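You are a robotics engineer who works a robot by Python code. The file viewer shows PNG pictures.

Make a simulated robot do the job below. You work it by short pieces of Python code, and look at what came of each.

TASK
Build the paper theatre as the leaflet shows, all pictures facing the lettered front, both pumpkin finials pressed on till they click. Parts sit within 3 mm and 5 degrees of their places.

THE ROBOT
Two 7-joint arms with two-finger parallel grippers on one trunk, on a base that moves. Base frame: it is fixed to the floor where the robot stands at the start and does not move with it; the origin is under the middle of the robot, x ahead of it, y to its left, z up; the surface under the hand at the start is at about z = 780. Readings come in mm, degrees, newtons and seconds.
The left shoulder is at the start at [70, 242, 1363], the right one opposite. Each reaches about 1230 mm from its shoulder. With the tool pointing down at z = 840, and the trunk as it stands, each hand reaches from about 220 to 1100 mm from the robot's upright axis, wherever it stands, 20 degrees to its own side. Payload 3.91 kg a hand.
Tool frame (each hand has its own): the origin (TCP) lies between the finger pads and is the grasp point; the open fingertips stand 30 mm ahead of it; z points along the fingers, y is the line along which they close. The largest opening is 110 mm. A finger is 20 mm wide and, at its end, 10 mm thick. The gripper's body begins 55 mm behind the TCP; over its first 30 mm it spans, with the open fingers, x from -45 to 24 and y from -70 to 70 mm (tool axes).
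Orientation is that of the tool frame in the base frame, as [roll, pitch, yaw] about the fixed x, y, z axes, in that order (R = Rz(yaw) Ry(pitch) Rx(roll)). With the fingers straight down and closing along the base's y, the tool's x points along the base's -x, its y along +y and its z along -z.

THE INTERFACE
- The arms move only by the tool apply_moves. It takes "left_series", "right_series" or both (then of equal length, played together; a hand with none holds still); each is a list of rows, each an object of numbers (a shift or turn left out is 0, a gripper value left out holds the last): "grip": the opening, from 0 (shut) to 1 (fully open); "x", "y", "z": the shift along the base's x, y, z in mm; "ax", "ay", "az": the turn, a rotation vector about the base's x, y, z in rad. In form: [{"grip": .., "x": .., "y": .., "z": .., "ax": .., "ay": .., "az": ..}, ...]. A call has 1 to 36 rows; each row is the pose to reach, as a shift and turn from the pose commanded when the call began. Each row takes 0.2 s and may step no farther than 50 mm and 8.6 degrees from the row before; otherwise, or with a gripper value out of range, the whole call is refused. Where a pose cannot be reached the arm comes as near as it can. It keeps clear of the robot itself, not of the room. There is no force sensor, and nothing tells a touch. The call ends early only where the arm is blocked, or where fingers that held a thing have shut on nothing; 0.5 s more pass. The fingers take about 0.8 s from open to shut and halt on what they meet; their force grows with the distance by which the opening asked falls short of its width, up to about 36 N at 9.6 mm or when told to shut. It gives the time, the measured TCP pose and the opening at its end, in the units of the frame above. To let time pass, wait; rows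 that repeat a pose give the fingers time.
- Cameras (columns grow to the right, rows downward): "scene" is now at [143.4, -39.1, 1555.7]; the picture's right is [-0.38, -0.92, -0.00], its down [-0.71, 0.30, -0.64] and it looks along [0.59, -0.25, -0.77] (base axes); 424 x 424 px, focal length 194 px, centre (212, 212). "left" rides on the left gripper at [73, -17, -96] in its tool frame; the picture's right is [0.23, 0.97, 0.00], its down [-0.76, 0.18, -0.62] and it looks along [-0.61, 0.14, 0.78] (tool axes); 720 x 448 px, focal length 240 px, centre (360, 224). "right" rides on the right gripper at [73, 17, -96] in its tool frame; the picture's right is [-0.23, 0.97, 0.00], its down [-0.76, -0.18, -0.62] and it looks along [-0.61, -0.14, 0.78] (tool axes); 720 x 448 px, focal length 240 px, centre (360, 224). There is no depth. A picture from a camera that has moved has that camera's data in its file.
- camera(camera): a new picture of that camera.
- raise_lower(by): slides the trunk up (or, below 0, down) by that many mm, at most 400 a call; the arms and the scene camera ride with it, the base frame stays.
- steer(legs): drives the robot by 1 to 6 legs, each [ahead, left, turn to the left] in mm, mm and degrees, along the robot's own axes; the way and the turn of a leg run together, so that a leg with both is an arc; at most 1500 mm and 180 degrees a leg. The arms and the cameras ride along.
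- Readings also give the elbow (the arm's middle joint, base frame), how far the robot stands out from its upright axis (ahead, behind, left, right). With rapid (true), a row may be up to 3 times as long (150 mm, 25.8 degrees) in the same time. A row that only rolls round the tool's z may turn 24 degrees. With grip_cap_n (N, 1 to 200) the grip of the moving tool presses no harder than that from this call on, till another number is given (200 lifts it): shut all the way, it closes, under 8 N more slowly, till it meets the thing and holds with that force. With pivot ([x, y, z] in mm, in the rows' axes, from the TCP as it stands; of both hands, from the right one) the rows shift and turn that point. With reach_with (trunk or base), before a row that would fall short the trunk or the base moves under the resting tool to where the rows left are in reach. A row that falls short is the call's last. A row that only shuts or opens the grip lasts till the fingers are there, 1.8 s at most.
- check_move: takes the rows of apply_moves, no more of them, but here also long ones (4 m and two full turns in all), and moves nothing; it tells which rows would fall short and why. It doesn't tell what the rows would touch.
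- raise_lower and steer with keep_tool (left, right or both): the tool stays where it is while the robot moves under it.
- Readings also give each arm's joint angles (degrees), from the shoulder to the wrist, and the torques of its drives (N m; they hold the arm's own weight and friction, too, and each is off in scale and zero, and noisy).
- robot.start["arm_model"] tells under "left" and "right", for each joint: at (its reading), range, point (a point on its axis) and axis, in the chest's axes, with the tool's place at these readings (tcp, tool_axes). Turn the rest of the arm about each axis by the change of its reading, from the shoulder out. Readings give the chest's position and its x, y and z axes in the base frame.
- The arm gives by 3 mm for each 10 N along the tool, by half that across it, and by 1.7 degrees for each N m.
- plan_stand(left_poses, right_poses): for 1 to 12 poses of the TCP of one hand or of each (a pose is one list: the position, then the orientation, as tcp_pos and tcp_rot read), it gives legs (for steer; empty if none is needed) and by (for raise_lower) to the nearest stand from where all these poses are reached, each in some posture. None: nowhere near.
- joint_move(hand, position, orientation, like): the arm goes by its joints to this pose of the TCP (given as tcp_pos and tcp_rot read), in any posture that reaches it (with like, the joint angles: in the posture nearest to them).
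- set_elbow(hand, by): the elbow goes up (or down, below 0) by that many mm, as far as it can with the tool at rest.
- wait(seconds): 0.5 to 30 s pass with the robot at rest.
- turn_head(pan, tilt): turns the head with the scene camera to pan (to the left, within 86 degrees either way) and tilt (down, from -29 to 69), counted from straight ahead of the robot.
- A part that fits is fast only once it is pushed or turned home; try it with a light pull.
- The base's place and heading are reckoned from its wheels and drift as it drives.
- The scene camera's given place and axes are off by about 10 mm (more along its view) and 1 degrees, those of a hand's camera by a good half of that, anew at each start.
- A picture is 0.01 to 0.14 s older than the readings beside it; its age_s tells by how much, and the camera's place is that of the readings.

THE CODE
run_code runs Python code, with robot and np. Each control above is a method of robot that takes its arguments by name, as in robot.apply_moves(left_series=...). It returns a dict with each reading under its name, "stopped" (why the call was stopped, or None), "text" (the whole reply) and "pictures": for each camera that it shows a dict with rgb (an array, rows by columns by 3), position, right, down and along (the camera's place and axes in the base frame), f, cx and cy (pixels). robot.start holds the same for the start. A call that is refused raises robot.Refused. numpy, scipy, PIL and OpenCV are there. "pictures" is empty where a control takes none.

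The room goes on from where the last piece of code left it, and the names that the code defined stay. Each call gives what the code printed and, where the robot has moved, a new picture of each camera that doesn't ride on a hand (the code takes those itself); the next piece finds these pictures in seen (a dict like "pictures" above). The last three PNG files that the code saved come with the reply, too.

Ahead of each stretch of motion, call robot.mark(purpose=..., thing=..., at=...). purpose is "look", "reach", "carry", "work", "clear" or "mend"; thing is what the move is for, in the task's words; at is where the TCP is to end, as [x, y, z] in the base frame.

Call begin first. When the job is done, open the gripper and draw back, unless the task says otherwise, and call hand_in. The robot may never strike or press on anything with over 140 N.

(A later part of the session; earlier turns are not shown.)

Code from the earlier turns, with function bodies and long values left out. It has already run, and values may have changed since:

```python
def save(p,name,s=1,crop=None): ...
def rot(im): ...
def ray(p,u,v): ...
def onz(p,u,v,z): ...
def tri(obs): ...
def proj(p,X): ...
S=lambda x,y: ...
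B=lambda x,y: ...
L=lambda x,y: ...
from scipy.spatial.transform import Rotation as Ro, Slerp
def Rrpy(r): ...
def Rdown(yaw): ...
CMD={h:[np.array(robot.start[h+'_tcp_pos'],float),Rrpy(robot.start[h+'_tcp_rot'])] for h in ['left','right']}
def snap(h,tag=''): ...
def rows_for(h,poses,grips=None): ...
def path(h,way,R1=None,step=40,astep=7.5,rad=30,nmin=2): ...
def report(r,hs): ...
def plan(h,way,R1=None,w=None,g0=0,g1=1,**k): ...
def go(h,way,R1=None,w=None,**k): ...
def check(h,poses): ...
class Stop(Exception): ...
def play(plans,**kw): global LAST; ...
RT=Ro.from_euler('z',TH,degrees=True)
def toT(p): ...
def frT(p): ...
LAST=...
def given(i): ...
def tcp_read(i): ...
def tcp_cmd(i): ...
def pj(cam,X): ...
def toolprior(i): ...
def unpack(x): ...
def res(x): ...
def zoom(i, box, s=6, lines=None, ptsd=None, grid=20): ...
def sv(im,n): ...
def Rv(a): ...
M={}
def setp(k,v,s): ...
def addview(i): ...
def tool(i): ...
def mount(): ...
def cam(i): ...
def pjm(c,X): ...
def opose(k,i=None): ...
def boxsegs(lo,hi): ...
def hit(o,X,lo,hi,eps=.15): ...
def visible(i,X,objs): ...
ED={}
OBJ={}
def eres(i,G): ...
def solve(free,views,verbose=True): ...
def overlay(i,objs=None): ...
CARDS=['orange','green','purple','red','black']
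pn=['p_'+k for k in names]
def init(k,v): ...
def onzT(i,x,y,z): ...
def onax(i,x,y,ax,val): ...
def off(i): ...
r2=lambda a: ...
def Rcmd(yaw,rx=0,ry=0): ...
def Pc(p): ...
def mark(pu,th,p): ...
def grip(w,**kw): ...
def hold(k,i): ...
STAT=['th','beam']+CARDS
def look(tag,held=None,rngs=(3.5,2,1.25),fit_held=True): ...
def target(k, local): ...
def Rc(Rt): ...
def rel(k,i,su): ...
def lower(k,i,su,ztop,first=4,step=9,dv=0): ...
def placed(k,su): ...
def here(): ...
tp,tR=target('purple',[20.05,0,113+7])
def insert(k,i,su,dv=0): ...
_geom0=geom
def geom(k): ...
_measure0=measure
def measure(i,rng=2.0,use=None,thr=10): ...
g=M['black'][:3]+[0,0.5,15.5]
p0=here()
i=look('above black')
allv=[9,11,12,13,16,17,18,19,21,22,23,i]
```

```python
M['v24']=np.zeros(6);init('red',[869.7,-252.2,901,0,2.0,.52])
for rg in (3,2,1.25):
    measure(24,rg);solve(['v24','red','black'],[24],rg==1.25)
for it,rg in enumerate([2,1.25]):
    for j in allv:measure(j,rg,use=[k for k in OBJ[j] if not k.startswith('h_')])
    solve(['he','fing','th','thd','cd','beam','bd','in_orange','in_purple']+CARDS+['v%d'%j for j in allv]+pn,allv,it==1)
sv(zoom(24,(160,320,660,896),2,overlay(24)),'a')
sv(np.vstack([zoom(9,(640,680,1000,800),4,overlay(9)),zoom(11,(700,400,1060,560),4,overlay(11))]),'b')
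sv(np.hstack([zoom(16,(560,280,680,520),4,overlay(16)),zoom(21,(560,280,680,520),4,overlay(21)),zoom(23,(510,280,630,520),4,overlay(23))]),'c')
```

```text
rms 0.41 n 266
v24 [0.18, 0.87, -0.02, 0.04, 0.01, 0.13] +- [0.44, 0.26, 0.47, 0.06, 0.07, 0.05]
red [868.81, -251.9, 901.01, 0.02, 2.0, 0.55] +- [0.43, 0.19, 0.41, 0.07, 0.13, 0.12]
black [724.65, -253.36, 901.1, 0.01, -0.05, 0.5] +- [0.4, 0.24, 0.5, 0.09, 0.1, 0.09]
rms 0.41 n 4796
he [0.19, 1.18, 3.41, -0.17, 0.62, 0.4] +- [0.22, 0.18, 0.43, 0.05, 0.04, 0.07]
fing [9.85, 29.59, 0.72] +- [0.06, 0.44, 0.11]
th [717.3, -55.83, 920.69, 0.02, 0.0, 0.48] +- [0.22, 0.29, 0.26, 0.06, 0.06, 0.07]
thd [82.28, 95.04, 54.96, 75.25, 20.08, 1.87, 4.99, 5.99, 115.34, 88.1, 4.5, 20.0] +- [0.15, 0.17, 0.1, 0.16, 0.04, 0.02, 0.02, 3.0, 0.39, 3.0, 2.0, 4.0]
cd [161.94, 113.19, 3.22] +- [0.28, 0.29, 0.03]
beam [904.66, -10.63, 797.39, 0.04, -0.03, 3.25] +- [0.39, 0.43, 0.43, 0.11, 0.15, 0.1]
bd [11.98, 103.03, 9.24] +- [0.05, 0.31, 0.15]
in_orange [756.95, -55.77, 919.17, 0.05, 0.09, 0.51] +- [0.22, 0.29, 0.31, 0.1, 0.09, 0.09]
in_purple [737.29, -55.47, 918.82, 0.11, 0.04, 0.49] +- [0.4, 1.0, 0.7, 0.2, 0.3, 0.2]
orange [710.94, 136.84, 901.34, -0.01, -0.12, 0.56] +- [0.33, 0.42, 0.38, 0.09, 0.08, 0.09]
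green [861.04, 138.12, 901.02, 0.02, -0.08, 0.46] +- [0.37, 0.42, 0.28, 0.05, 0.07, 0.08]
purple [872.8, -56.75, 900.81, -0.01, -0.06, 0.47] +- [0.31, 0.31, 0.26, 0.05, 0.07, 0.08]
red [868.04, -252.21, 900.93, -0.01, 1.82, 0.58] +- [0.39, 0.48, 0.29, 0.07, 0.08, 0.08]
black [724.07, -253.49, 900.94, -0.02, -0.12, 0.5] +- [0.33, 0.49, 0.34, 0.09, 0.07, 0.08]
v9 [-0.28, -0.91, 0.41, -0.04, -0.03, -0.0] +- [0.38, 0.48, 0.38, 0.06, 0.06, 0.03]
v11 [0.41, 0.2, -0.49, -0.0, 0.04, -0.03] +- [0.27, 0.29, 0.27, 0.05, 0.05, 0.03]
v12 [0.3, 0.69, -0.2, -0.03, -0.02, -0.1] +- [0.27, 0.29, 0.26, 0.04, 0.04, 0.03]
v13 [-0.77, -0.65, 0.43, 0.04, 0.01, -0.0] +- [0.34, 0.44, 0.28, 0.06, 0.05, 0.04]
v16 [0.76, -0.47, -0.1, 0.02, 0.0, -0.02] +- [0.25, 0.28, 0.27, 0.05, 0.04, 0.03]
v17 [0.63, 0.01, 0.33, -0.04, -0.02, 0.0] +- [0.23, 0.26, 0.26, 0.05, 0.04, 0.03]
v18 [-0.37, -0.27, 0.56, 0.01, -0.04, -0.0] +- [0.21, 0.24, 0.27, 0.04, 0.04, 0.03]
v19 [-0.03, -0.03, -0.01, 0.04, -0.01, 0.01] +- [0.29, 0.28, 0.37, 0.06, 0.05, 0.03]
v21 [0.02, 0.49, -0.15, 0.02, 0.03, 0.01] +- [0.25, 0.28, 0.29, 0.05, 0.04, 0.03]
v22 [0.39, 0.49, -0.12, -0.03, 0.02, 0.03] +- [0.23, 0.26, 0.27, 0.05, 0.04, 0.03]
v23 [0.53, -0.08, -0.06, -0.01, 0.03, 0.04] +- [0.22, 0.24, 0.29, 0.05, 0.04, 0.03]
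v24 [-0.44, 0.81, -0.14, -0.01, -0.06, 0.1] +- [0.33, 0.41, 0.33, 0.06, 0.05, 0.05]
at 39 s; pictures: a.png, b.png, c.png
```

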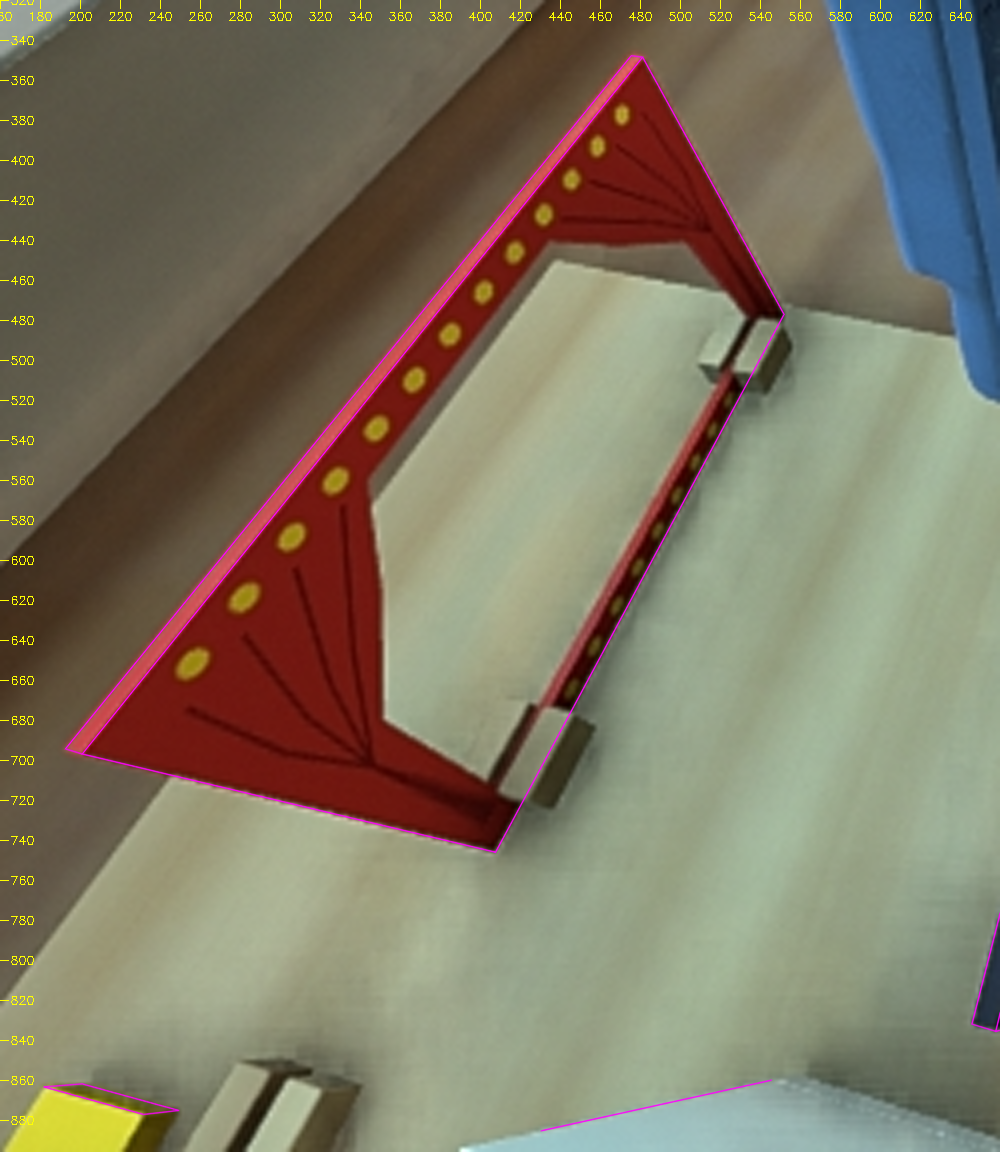

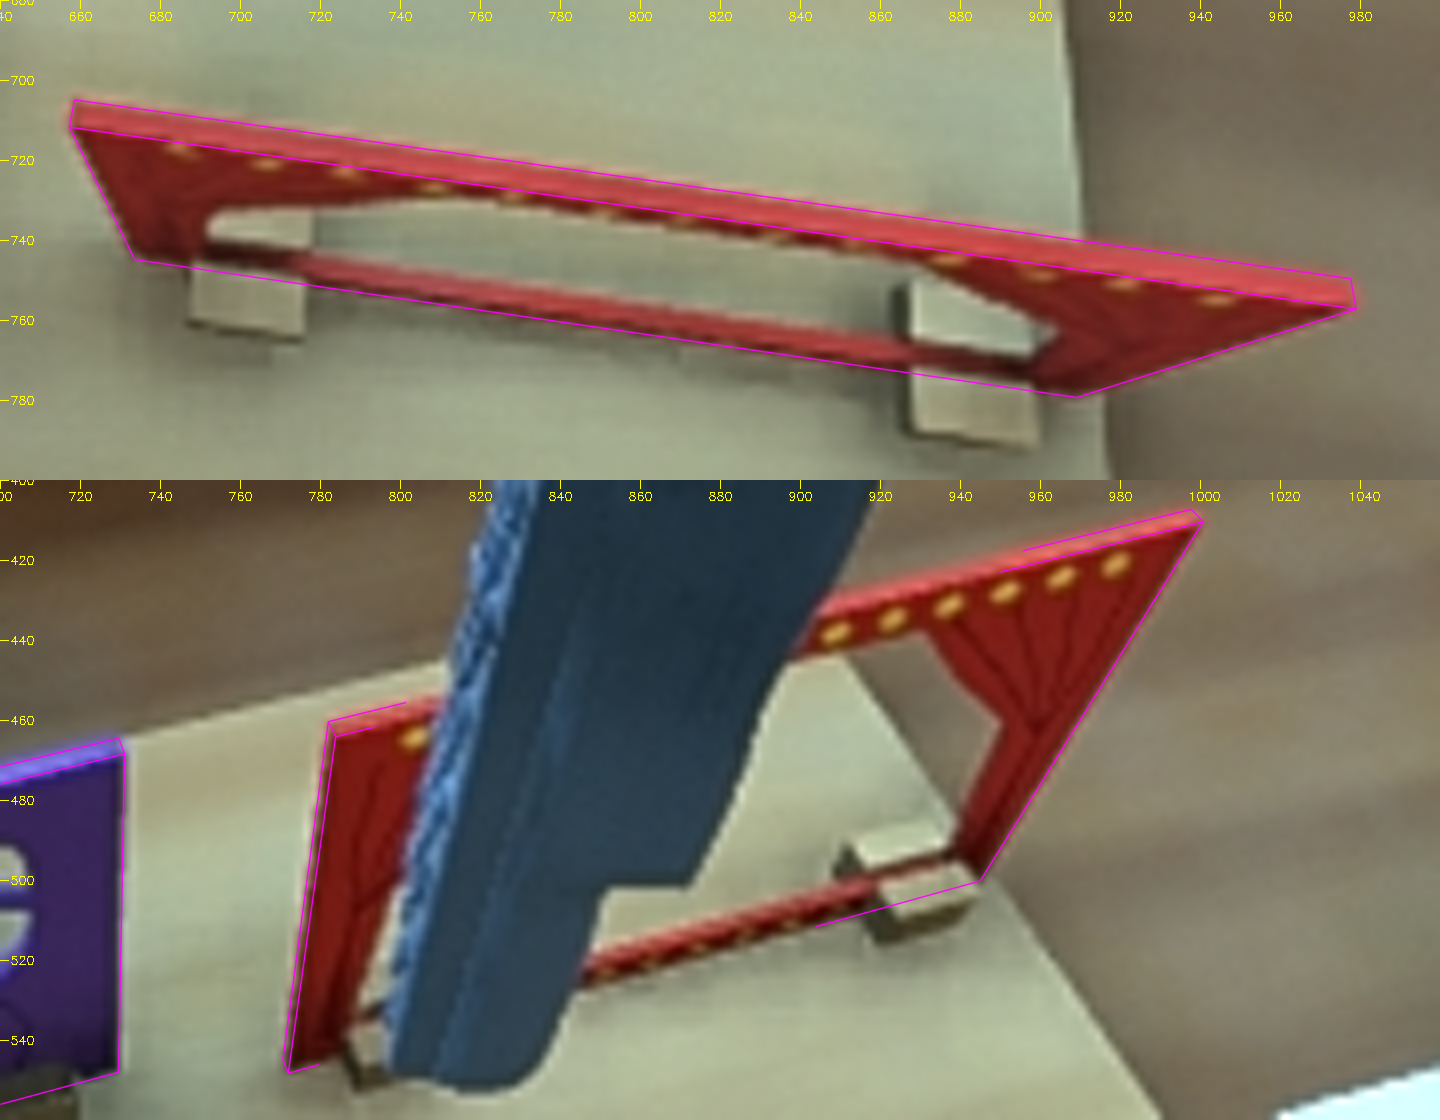

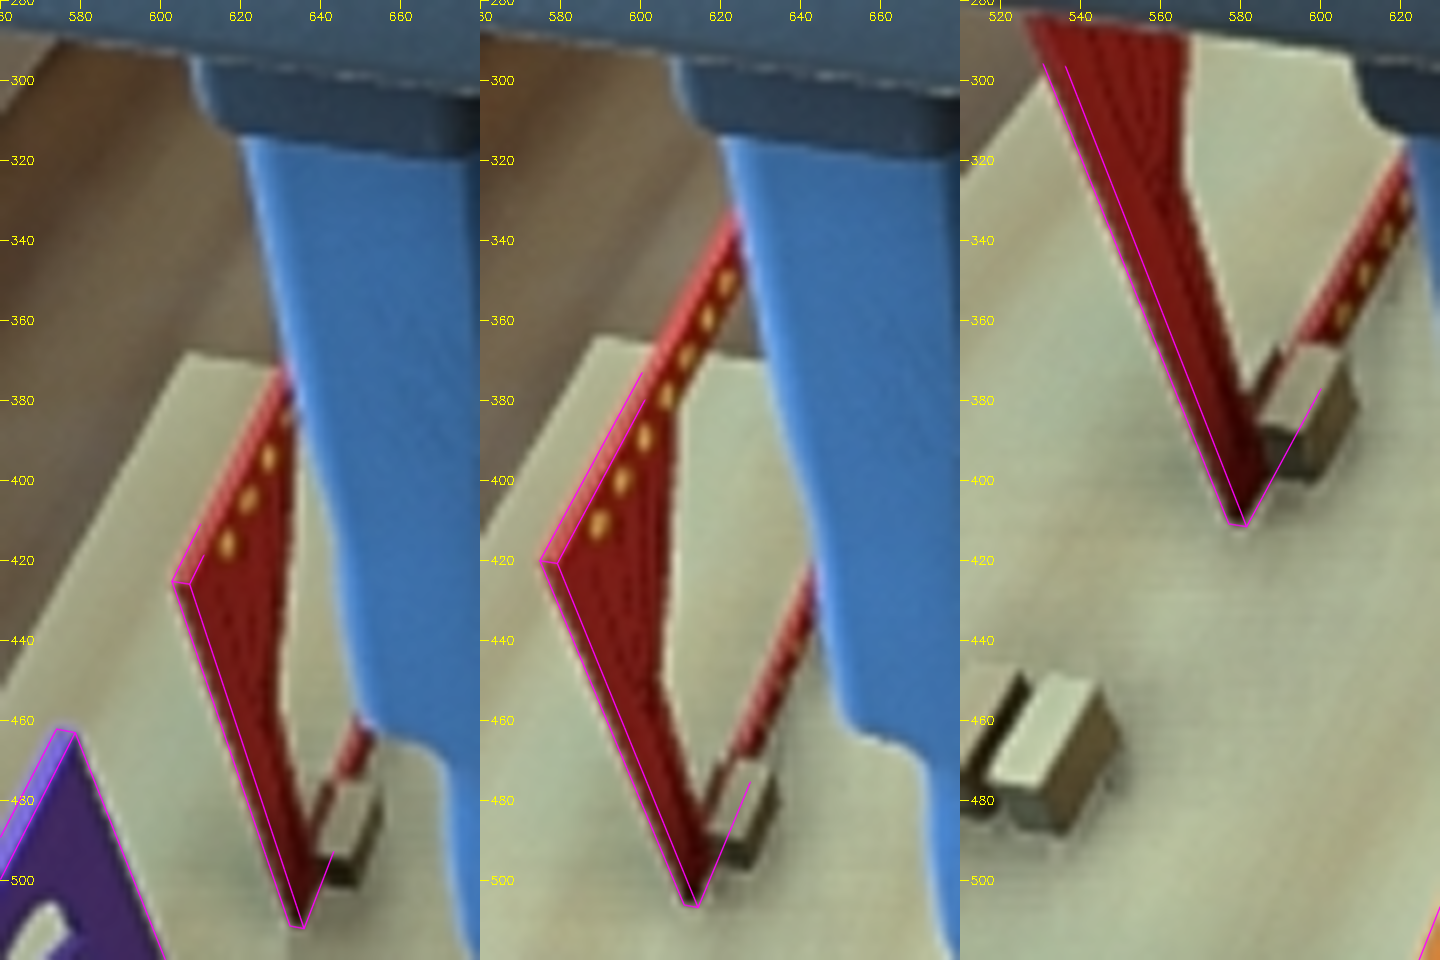

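```python
def pick(k,lean=0):
    g=M[k][:3]+[0,1,15.5]
    go('left',[Pc(g)],Rcmd(.5),step=20)
    i=look('at '+k,rngs=(2.5,1.5,1.25));e=tool(i)[0]-g;print(e)
    sv(zoom(i,(400,280,1000,896),1.5,overlay(i)),'c')
    if abs(e[0])>1.3 or abs(e[2])>2.5: raise Stop('grasp pose')
    grip(0);hold(k,i);STAT.remove(k)
    return look(k+' gripped',k,rngs=(2.5,1.5,1.25))
OFF=np.array([-2.2,-.5,2.5]);OFFR=np.array([0,0.03,0.2])
pick('black');p0=here()
OFF=np.array([-1.2,-.4,2.3]);OFFR=np.array([-.15,0.04,0.05])
tp,tR=target('black',[0,0,113+25])
mark('carry','black card into the middle slot',tp-[0,0,140])
go('left',[Pc([p0[0],p0[1],1100]),Pc([tp[0],tp[1],1098]),Pc(tp)],Rc(tR),step=36,rad=30)
i=look('black above slot','black');rel('black',i,0)
sv(zoom(i,(480,300,1100,896),2,overlay(i)),'a')
```

```text
left t 39.8 pos [608.0, -467.1, 916.3] rot [-180.0, 0.0, 72.0] w 20.9 err [-1.6  1.3  2.4] [0.01, 0.03, 0.1] stopped None
   q [57.3, 27.2, -75.7, 100.0, 61.1, -92.7, -21.9] tau [43.11, 1.57, 19.34, 0.67, 0.63, -0.12, -0.48]
   elbow [536.3, 32.7, 1100.0] uv [ 498.6  200.3 1100. ]
view 25 left at black cam in tool [ 71.4 -15.7 -96.7] [-609.  139.  781.]
rms 0.35 n 227
v25 [-1.09, -0.81, -0.57, -0.04, 0.02, -0.01] +- [0.04, 0.07, 0.1, 0.04, 0.03, 0.02]
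off [-2.43, -1.04, 2.06] [-0.1, 0.09, -0.02] tool [723.84, -253.03, 915.99] {'th': 5, 'red': 136, 'black': 80}
[-0.2 -0.5 -0.4]
left t 41.5 pos [608.9, -469.6, 916.0] rot [-179.8, -0.2, 71.8] w 2.3 err [-0.7 -1.2  2.1] [0.26, 0.16, -0.1] stopped None
   q [57.4, 27.0, -75.7, 99.9, 61.2, -93.0, -21.8] tau [43.64, 1.52, 18.16, 0.8, 0.57, -0.38, -0.34]
   elbow [537.1, 32.7, 1101.5] uv [ 499.3  200.6 1101.5]
before close [0.24, -0.43, -15.06, 0.08, -0.18, 0.22]
view 26 left black gripped cam in tool [ 72.4 -19.7 -97.7] [-606.  144.  782.]
rms 0.31 n 212
v26 [-0.54, 0.21, -0.01, -0.01, 0.06, 0.08] +- [0.17, 0.16, 0.13, 0.04, 0.06, 0.05]
h_black [0.01, -0.58, -15.18, -0.06, -0.15, -0.14] +- [0.13, 0.08, 0.49, 0.12, 0.06, 0.1]
off [-1.93, -1.49, 2.75] [0.19, 0.29, 0.04] tool [724.34, -253.48, 916.69] {'th': 6, 'beam': 3, 'red': 136, 'h_black': 55}
left t 44.5 pos [662.8, -279.0, 1072.6] rot [-179.8, -0.3, 72.3] w 2.3 err [-1.7 -0.1  1. ] [0.1, 0.06, 0.13] stopped None
   q [66.0, 47.6, -70.5, 112.5, 75.5, -97.1, -28.5] tau [39.93, 6.33, 22.14, -4.46, 0.64, 0.14, -0.71]
   elbow [525.1, 208.4, 1214.9] uv [ 432.5  363.5 1214.9]
view 27 left black above slot cam in tool [ 72.8 -18.1 -97.3] [-609.  141.  781.]
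rms 0.4 n 394
v27 [0.77, -0.01, 0.63, -0.01, 0.02, 0.0] +- [0.11, 0.15, 0.19, 0.05, 0.03, 0.02]
h_black [0.05, -0.62, -15.04, -0.05, -0.06, -0.22] +- [0.13, 0.08, 0.49, 0.12, 0.06, 0.1]
off [-1.22, -0.84, 2.23] [-0.02, 0.15, 0.14] tool [717.31, -55.75, 1073.8] {'th': 131, 'beam': 68, 'green': 44, 'red': 33, 'in_orange': 51, 'h_black': 55}
botL [-0.41, 80.81, 25.07] botR [-0.39, -81.14, 24.67] topL [-0.01, 80.53, 138.26] topR [0.0, -81.42, 137.86]
at 45 s; pictures: scene, c.png, a.png
```

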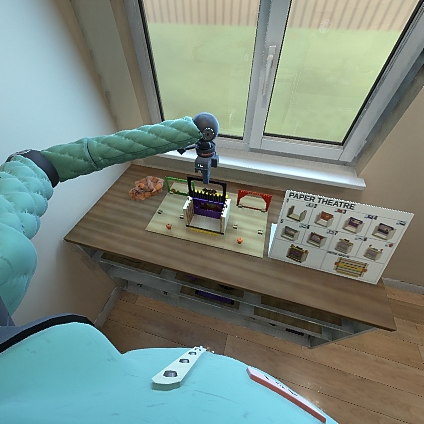

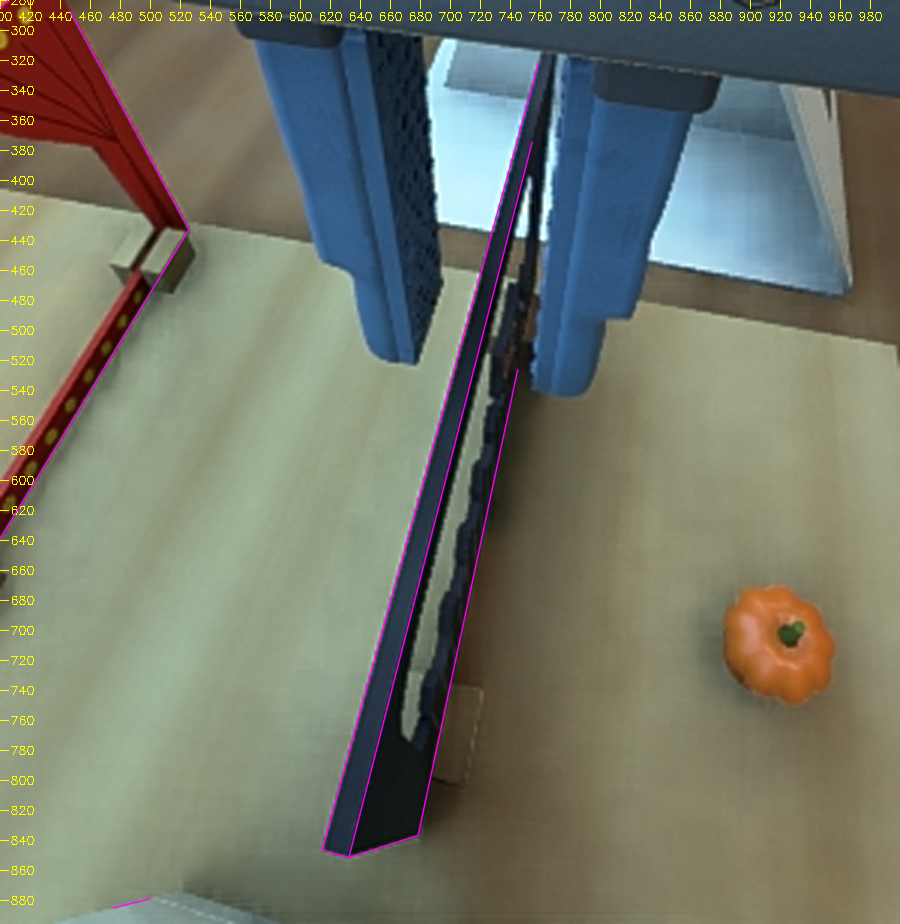

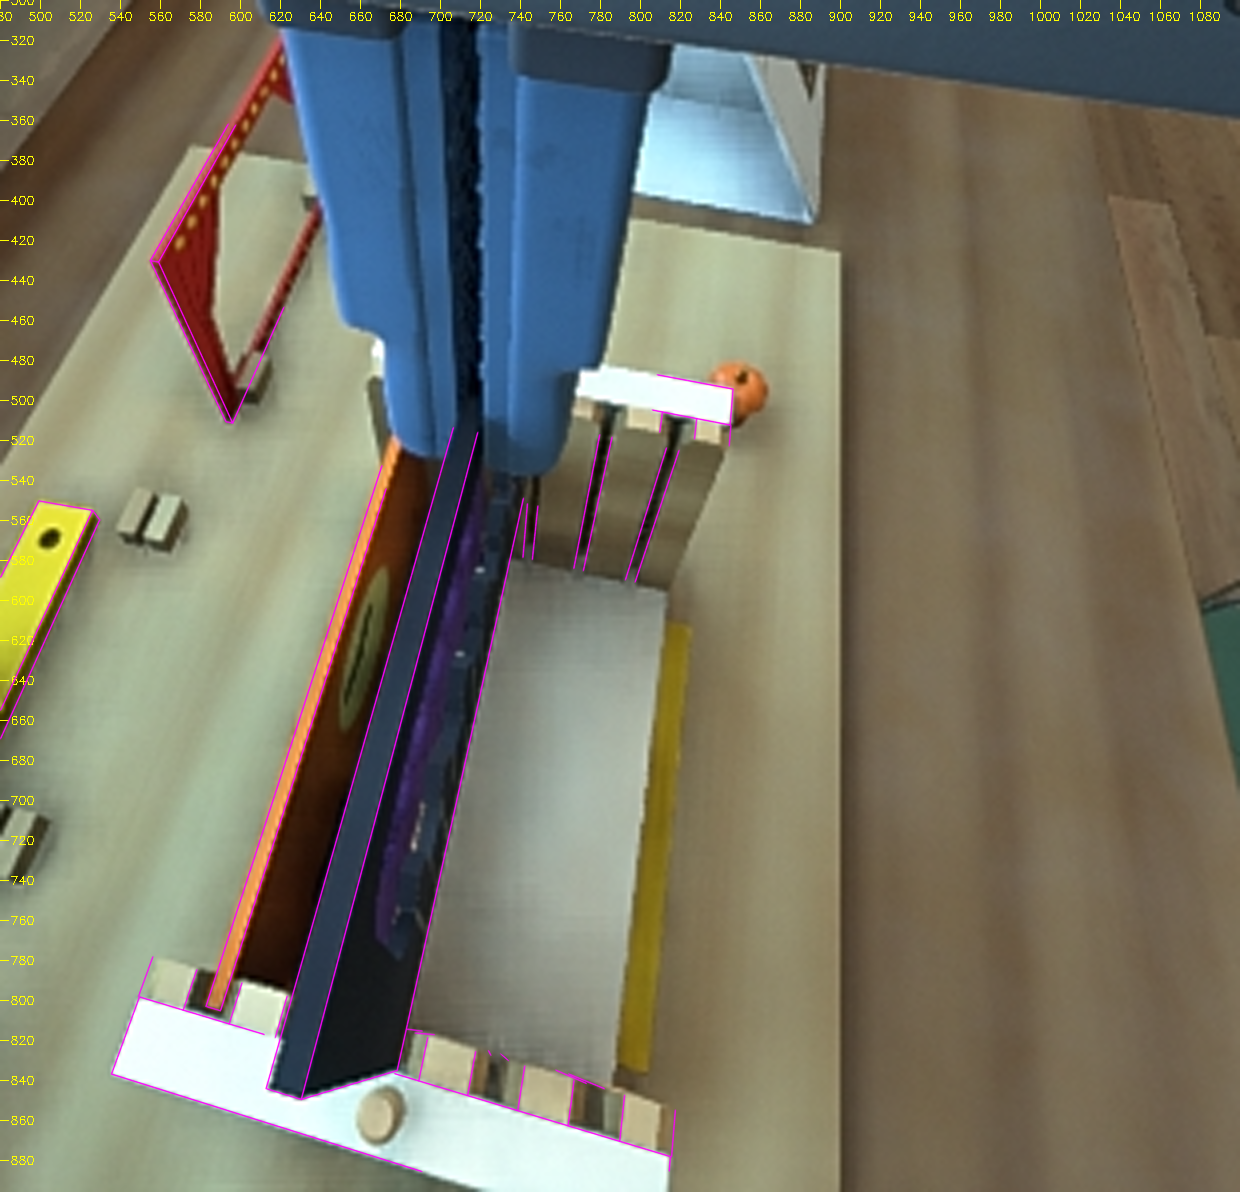

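```python
def insert(k,i,su,dv=0):
    h0=M['h_'+k].copy()
    lower(k,i,su,113-14,first=3,step=8,dv=dv)
    i=look(k+' in mouth',k,rngs=(2.5,1.5,1.25));rel(k,i,su)
    d=M['h_'+k]-h0;o=off(i)[0]
    sv(zoom(i,(480,300,1100,896),1.5,overlay(i)),'b')
    if abs(d[1])>.5 or abs(d[3])>.6 or abs(d[4])>.5 or o[2]>4.2 or len(ED[i]['h_'+k])<25: raise Stop('check the mouth')
    lower(k,i,su+.4,-1.7,first=6,step=16,dv=.2)
    i=look(k+' down',k,rngs=(2.5,1.5,1.25),fit_held=False);rel(k,i,su)
    sv(zoom(i,(300,280,1120,896),1.9,overlay(i)),'a');return i
insert('black',27,0,-.4)
```

```text
corr [0.4, -0.23, -0.0]
left t 46.2 pos [662.9, -279.6, 1035.5] rot [-179.8, -0.2, 72.3] w 2.3 err [-1.9 -0.4  3. ] [0.0, 0.09, 0.13] stopped None
   q [63.7, 47.3, -71.7, 111.4, 72.9, -94.7, -29.3] tau [39.12, 7.57, 20.08, -3.26, 0.5, 0.16, -0.31]
   elbow [521.7, 207.2, 1198.1] uv [ 429.6  361.3 1198.1]
view 28 left black in mouth cam in tool [ 72.  -16.6 -96. ] [-609.  142.  780.]
rms 0.42 n 412
v28 [0.33, 0.85, 0.75, 0.02, 0.06, 0.02] +- [0.08, 0.11, 0.15, 0.04, 0.03, 0.02]
h_black [0.02, -0.62, -15.16, 0.03, -0.11, -0.19] +- [0.13, 0.08, 0.49, 0.13, 0.06, 0.1]
off [-0.98, -0.73, 3.69] [-0.09, 0.15, 0.14] tool [717.95, -55.86, 1036.2] {'th': 124, 'beam': 70, 'green': 44, 'red': 36, 'in_orange': 50, 'in_purple': 21, 'h_black': 55}
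botL [0.25, 80.66, -12.64] botR [0.36, -81.28, -13.04] topL [0.54, 80.38, 100.55] topR [0.65, -81.56, 100.15] 
corr [0.06, 0.54, 0.0]
left t 48.3 pos [663.9, -279.7, 934.0] rot [-179.7, -0.2, 72.3] w 2.3 err [-1.1 -1.   3.5] [0.04, 0.19, 0.13] stopped None
   q [57.7, 46.1, -74.4, 107.2, 66.6, -88.4, -31.4] tau [37.9, 7.31, 19.67, -0.57, 0.41, 0.25, -0.58]
   elbow [506.8, 200.4, 1159.0] uv [ 417.6  350.1 1159. ]
view 29 left black down cam in tool [ 72.5 -18.  -98. ] [-608.  141.  782.]
rms 0.51 n 379
v29 [-0.31, 0.89, 0.21, -0.04, -0.03, 0.02] +- [0.03, 0.05, 0.1, 0.03, 0.02, 0.02]
off [-1.48, -0.69, 4.61] [-0.1, 0.2, 0.13] tool [717.51, -55.26, 935.08] {'th': 119, 'beam': 72, 'green': 41, 'red': 27, 'in_orange': 40, 'in_purple': 26, 'h_black': 48}
botL [-0.27, 81.22, -113.78] botR [-0.18, -80.72, -114.15] topL [0.11, 80.96, -0.59] topR [0.19, -80.98, -0.96]
at 48 s; pictures: scene, b.png, a.png
```

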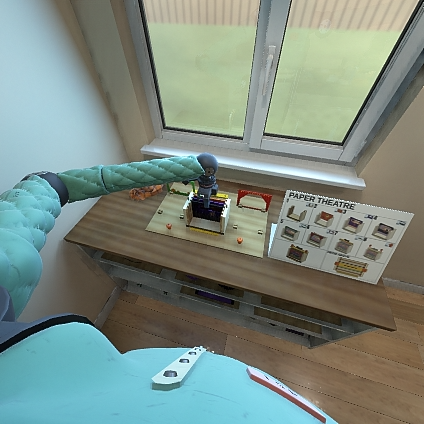

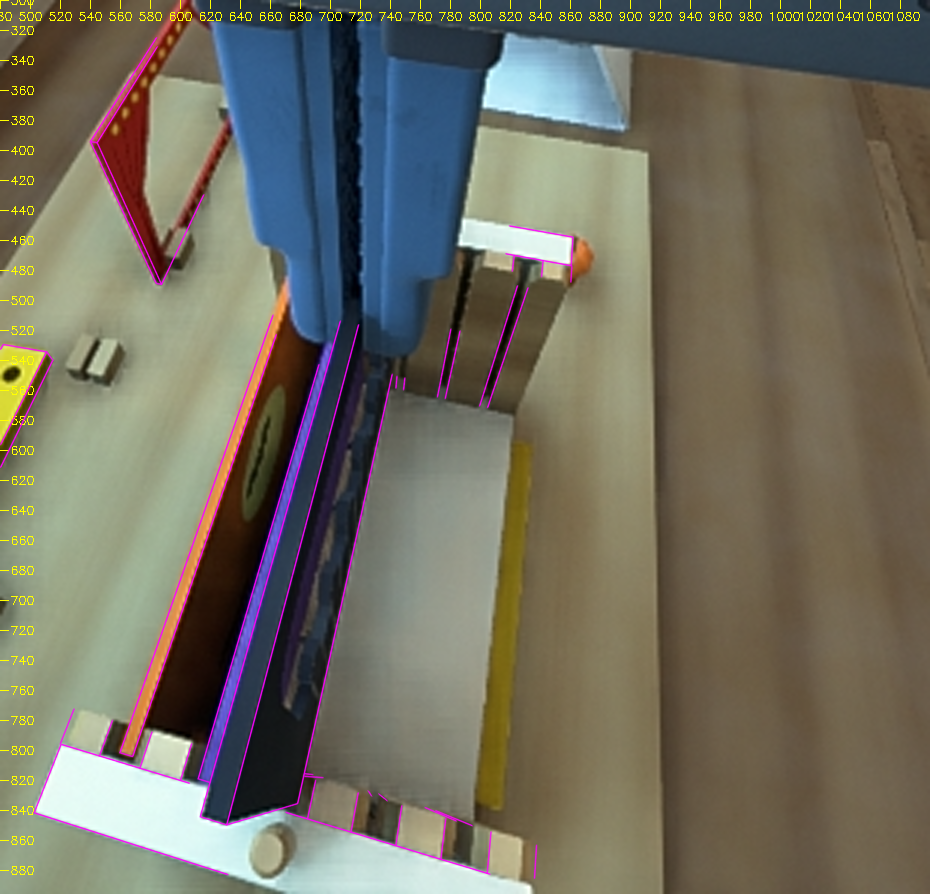

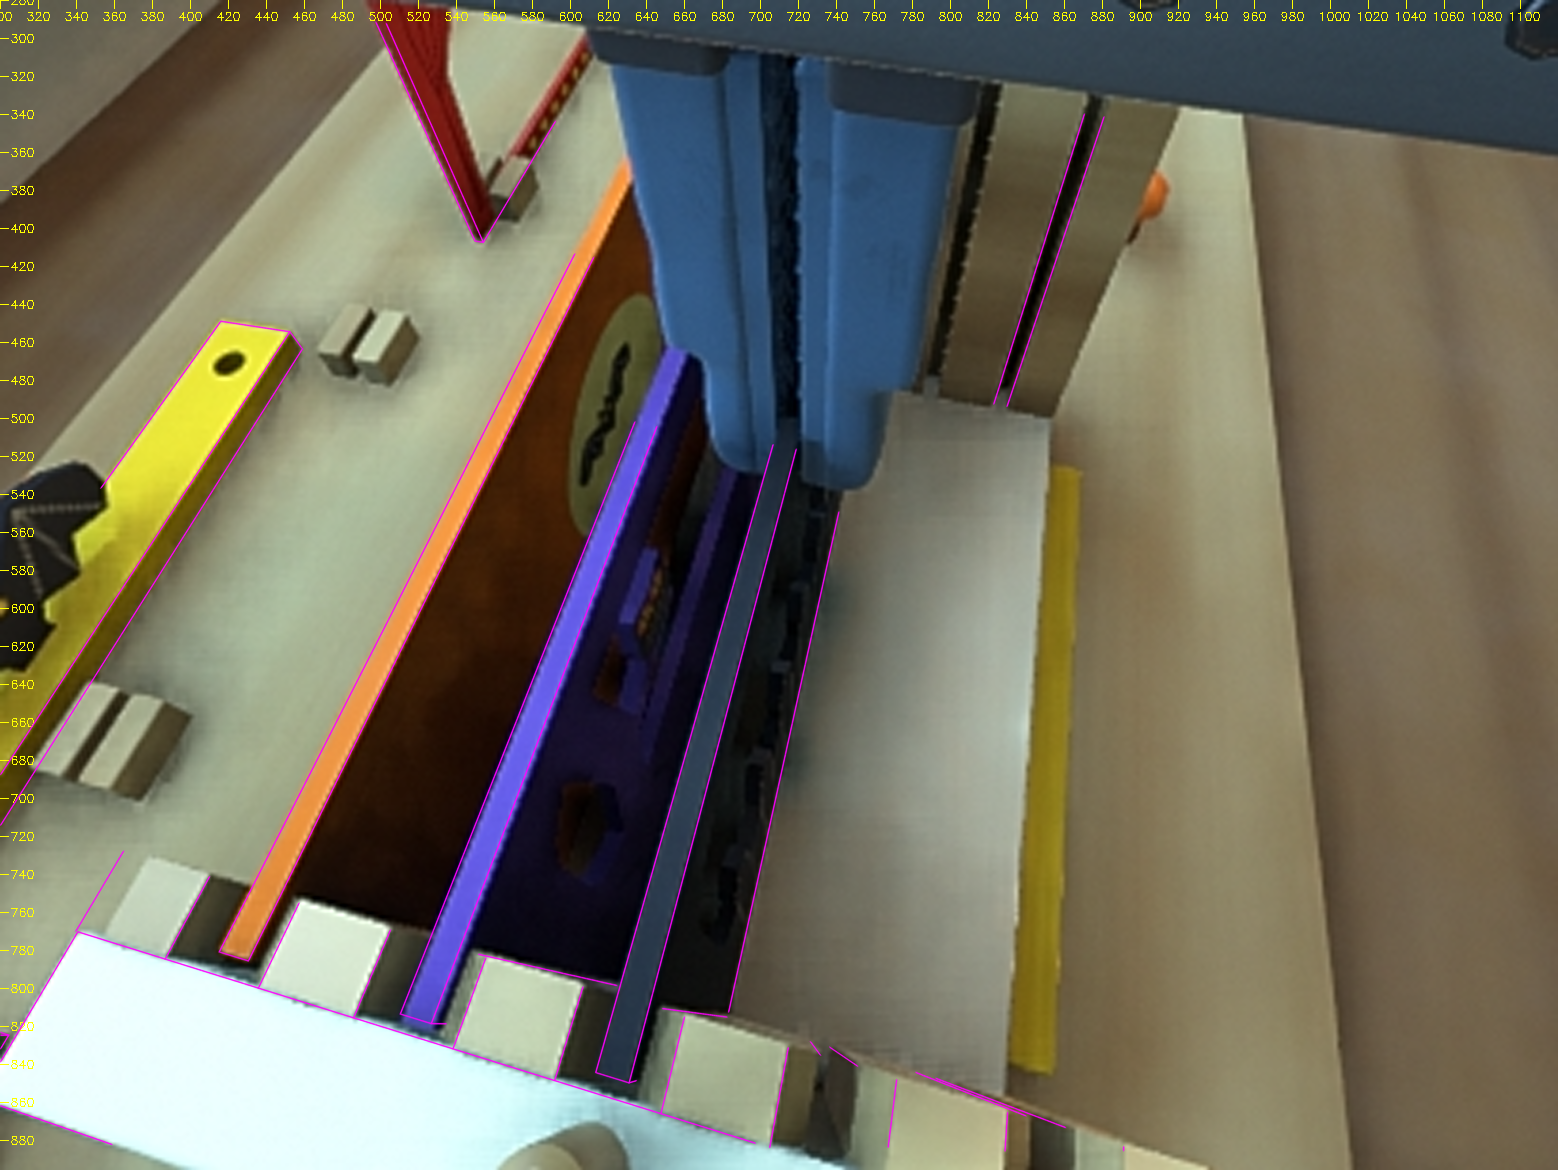

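```python
mark('clear','black card',here()+[0,0,50])
grip(10);placed('black',0);M['in_black'][2]+=.7
OFF=np.array([-1.5,.2,2.4]);OFFR=np.array([0,0.2,0.22])
g=M['green'][:3]+[0,1,15.5];p0=here()
mark('reach','green card',g)
def pick(k,way,ry=0):
    g=opose(k)[0]+opose(k)[1]@[0,1,15.5]
    go('left',[Pc(w) for w in way]+[Pc(g)],Rcmd(.5,ry=ry),w=22,g0=.2,g1=.6,step=30,rad=30)
    i=look('at '+k,rngs=(3,1.5,1.25));e=tool(i)[0]-g;print(e)
    sv(zoom(i,(400,280,1000,896),1.5,overlay(i)),'c')
    if abs(e[0])>1.3 or abs(e[2])>2.5: raise Stop('grasp pose')
    grip(0);hold(k,i);STAT.remove(k)
    i=look(k+' gripped',k,rngs=(2.5,1.5,1.25))
    if not 1<LAST['left_grip_width']<3.5: raise Stop('grip')
    return i
pick('green',[[p0[0],p0[1],990],[g[0],g[1],985]]);p0=here()
OFF=np.array([-1.2,-.2,2.3]);OFFR=np.array([-.12,0.08,0.08])
tp,tR=target('green',[-20.05,0,113+7])
mark('carry','green card into the fourth slot from the back',tp-[0,0,121])
go('left',[Pc([p0[0],p0[1],1098]),Pc([tp[0],tp[1],1100]),Pc(tp)],Rc(tR),step=36,rad=32)
i=look('green above slot','green');rel('green',i,-20.05)
sv(zoom(i,(440,300,1060,896),2,overlay(i)),'a')
```

```text
left t 49.1 pos [664.1, -279.7, 932.6] rot [-179.6, -0.2, 72.3] w 10.2 err [-0.9 -1.   2.1] [0.07, 0.28, 0.13] stopped None
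   q [57.7, 46.0, -74.5, 107.1, 66.5, -88.4, -31.4] tau [38.64, 8.36, 18.71, -1.78, 0.72, -0.19, -0.5]
   elbow [507.9, 202.6, 1156.3] uv [ 418.   352.6 1156.3]
left t 52.1 pos [860.9, -139.2, 915.5] rot [-179.9, 0.0, 71.7] w 22.3 err [-1.4  1.2  1.4] [0.1, 0.28, -0.18] stopped None
   q [60.8, 48.7, -72.2, 82.5, 71.8, -82.4, -58.3] tau [41.95, 8.93, 19.99, -3.21, 0.83, -0.18, -0.51]
   elbow [508.5, 219.7, 1185.2] uv [ 413.2  369.  1185.2]
view 30 left at green cam in tool [ 72.6 -17.6 -98. ] [-609.  142.  780.]
rms 0.6 n 183
v30 [0.95, -0.12, 0.17, 0.0, -0.01, 0.02] +- [0.07, 0.09, 0.38, 0.07, 0.04, 0.02]
off [-0.89, 0.27, 2.49] [-0.08, 0.28, -0.16] tool [861.62, 139.18, 916.62] {'th': 43, 'beam': 45, 'green': 85, 'in_orange': 4}
[0.6 0.1 0.1]
left t 53.7 pos [861.8, -139.8, 917.6] rot [-179.8, -0.1, 72.0] w 1.9 err [-0.5  0.6  3.5] [0.22, 0.35, 0.12] stopped None
   q [60.9, 48.5, -72.3, 82.4, 71.7, -82.7, -58.1] tau [43.4, 11.2, 18.86, -2.72, 0.53, 0.1, -0.69]
   elbow [506.6, 219.2, 1187.1] uv [ 411.5  367.9 1187.1]
before close [-0.56, -1.04, -15.6, 0.1, -0.16, 0.34]
view 31 left green gripped cam in tool [ 71.6 -17.4 -96.2] [-607.  140.  782.]
rms 0.43 n 119
v31 [1.16, 0.4, 0.13, 0.01, 0.01, -0.02] +- [0.2, 0.29, 0.52, 0.07, 0.07, 0.06]
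h_green [0.01, -0.24, -15.69, 0.2, -0.33, 0.0] +- [0.13, 0.09, 0.49, 0.13, 0.08, 0.11]
off [0.32, 0.09, 3.58] [0.09, 0.42, 0.01] tool [862.82, 139.0, 917.7] {'th': 46, 'beam': 5, 'in_orange': 4, 'h_green': 52}
left t 57.0 pos [643.4, -271.9, 1056.6] rot [-179.8, 0.2, 71.9] w 1.9 err [-1.9  1.3  2.5] [-0.15, -0.0, -0.1] stopped None
   q [64.6, 48.8, -71.5, 115.0, 74.5, -95.5, -27.5] tau [38.92, 4.25, 20.55, -5.41, 0.66, -0.09, -0.63]
   elbow [518.9, 217.3, 1209.5] uv [ 423.8  370.  1209.5]
view 32 left green above slot cam in tool [ 71.2 -17.5 -97.1] [-606.  142.  782.]
rms 0.43 n 438
v32 [-0.17, 0.09, -0.04, 0.03, 0.05, 0.04] +- [0.09, 0.11, 0.22, 0.04, 0.03, 0.02]
h_green [-0.02, -0.38, -15.57, 0.03, -0.04, -0.18] +- [0.12, 0.11, 0.49, 0.14, 0.06, 0.1]
off [-2.45, -0.18, 2.87] [-0.1, -0.01, -0.07] tool [696.08, -55.72, 1056.95] {'th': 108, 'beam': 91, 'red': 52, 'in_orange': 57, 'in_purple': 49, 'in_black': 12, 'h_green': 57}
botL [-1.2, 80.58, 7.28] botR [-2.13, -81.36, 7.71] topL [-0.8, 80.88, 120.47] topR [-1.73, -81.06, 120.89]
at 57 s; pictures: scene, c.png, a.png
```

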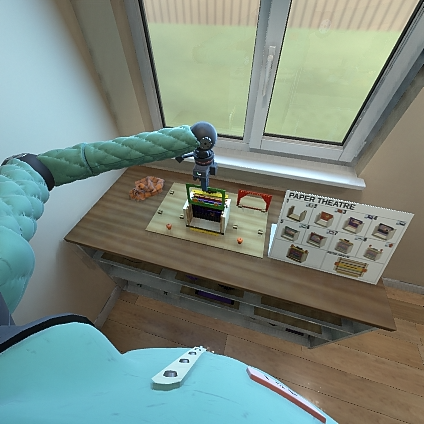

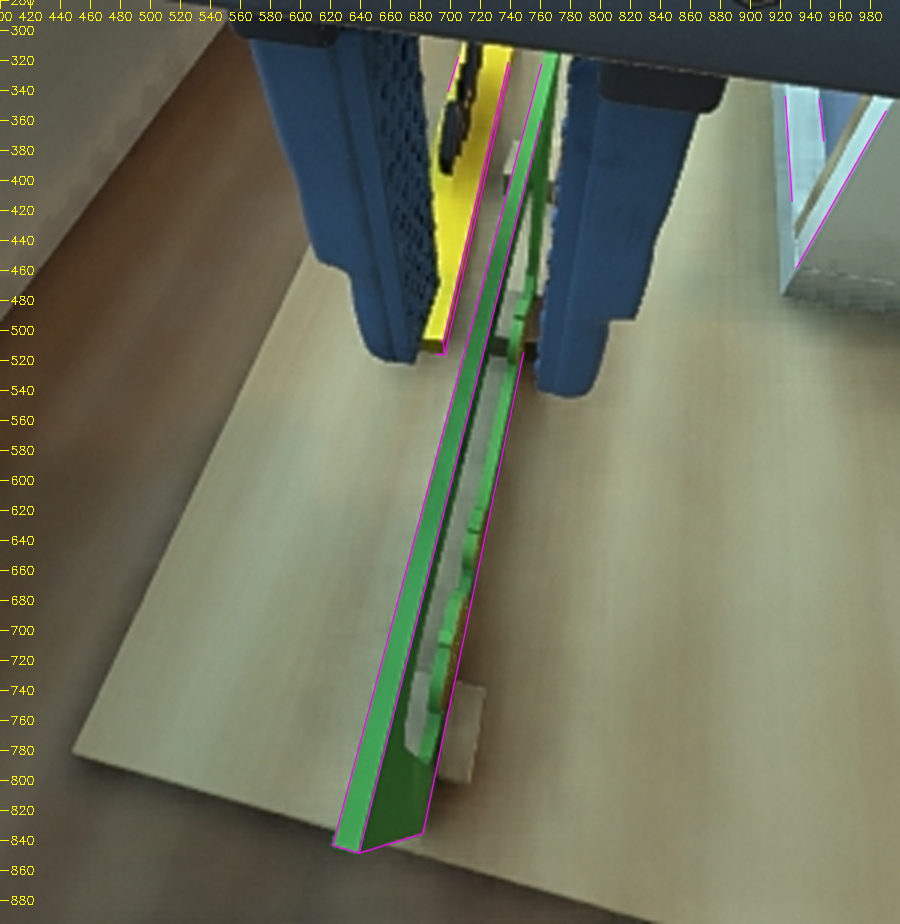

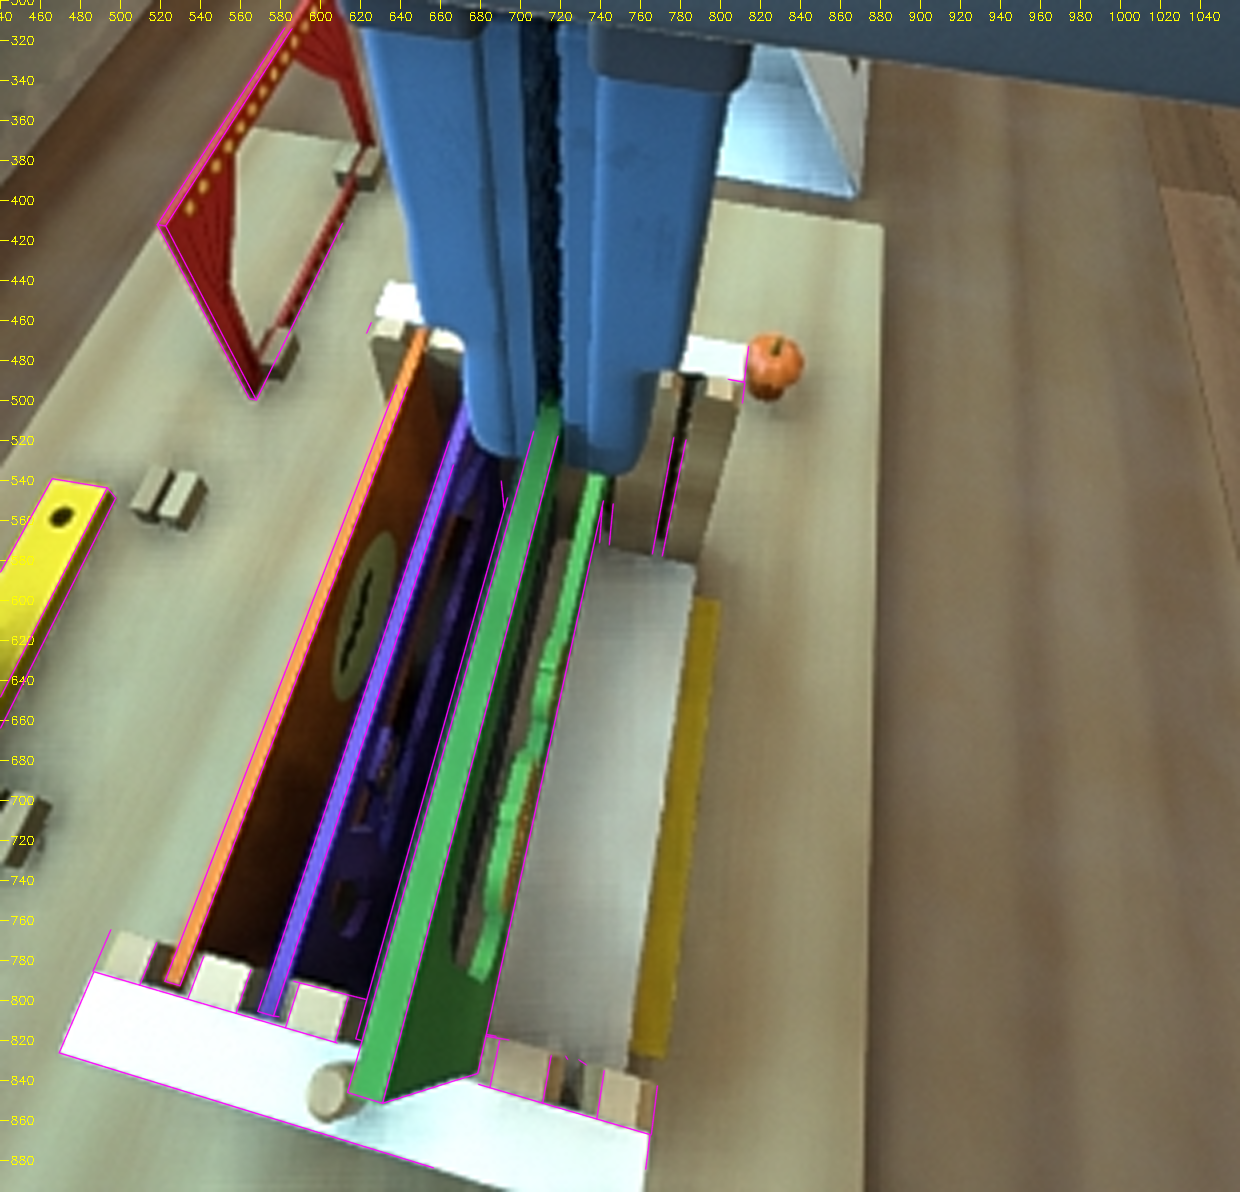

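```python
def lower(k,i,su,ztop,first=4,step=9,dv=0,turn=None):
    p,R=opose('h_'+k,i);tp,tR=opose('th');w,h,t=M['cd'];ap,aR=tool(i)
    if 'beam' in k:h=9
    if turn is None:turn=ztop>50
    dR=Ro.from_matrix(tR@R.T) if turn else Ro.identity()
    p=ap+dR.apply(p-ap);R=dR.as_matrix()@R;Rn=RT*dR*RT.inv()*CMD['left'][1]
    top=tR.T@(p-tp);d=min(h,max(top[2],0));e=tR.T@(p+R@[0,0,-d]-tp)-[su,dv,0]
    c=toT(CMD['left'][0]);corr=tR@[-e[0],-e[1],0];print('corr',r2(corr),r2(dR.as_rotvec(degrees=True)))
    a=frT(c+corr+[0,0,-first]);b=frT(c+corr+tR@[0,0,ztop-top[2]]);n=int(np.ceil(np.linalg.norm(b-a)/step))
    w_=np.ones(n+1);w_[0]=.5;w_[-1]=.5;f=np.cumsum(w_)/w_.sum()
    return play({'left':([(a,Rn)]+[(a+(b-a)*x,Rn) for x in f],None)})
insert('green',32,-20.05,-.15)
```

```text
corr [1.21, -0.09, -0.0] [0.15, -0.2, 0.33]
left t 58.3 pos [645.7, -273.2, 1035.0] rot [179.9, -0.1, 72.4] w 1.9 err [-0.7  0.5  2.6] [-0.04, -0.14, 0.07] stopped None
   q [63.4, 48.5, -72.2, 114.1, 72.7, -94.3, -27.6] tau [38.55, 6.42, 21.0, -3.92, 0.67, 0.1, -0.44]
   elbow [516.5, 217.2, 1200.3] uv [ 421.5  369.1 1200.3]
view 33 left green in mouth cam in tool [ 71.1 -18.6 -95.6] [-607.  141.  782.]
rms 0.39 n 424
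v33 [0.0, 0.41, 1.59, 0.01, 0.03, 0.03] +- [0.07, 0.1, 0.2, 0.03, 0.03, 0.02]
h_green [-0.0, -0.3, -15.52, -0.11, 0.23, -0.27] +- [0.12, 0.09, 0.49, 0.13, 0.06, 0.1]
off [-1.5, -0.32, 3.82] [0.02, -0.1, 0.06] tool [698.24, -55.95, 1036.22] {'th': 101, 'beam': 92, 'red': 50, 'in_orange': 52, 'in_purple': 46, 'in_black': 19, 'h_green': 52}
botL [0.58, 80.75, -13.2] botR [0.7, -81.19, -13.16] topL [0.93, 80.78, 99.99] topR [1.06, -81.17, 100.03] 
corr [-0.29, 0.42, 0.0] [0.0, 0.0, 0.0]
left t 60.2 pos [644.0, -273.3, 935.2] rot [179.9, -0.1, 72.4] w 1.9 err [-2.3 -0.2  4.5] [-0.04, -0.14, 0.07] stopped None
   q [58.1, 47.4, -76.0, 110.1, 66.3, -87.6, -29.2] tau [35.64, 8.72, 17.73, -3.85, 0.36, 0.11, -0.52]
   elbow [502.4, 214.7, 1163.7] uv [ 408.9  362.3 1163.7]
view 34 left green down cam in tool [ 73.3 -16.2 -96.1] [-607.  141.  782.]
rms 0.56 n 383
v34 [-0.43, -0.08, 0.21, -0.01, 0.02, 0.06] +- [0.04, 0.04, 0.09, 0.04, 0.02, 0.02]
off [-2.06, -0.78, 4.61] [-0.01, -0.09, 0.13] tool [697.39, -55.96, 935.3] {'th': 101, 'beam': 81, 'red': 29, 'in_orange': 52, 'in_purple': 37, 'in_black': 29, 'h_green': 48}
botL [-0.39, 80.65, -114.16] botR [-0.08, -81.29, -114.04] topL [-0.02, 80.73, -0.97] topR [0.3, -81.21, -0.85]
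at 60 s; pictures: scene, b.png, a.png
```

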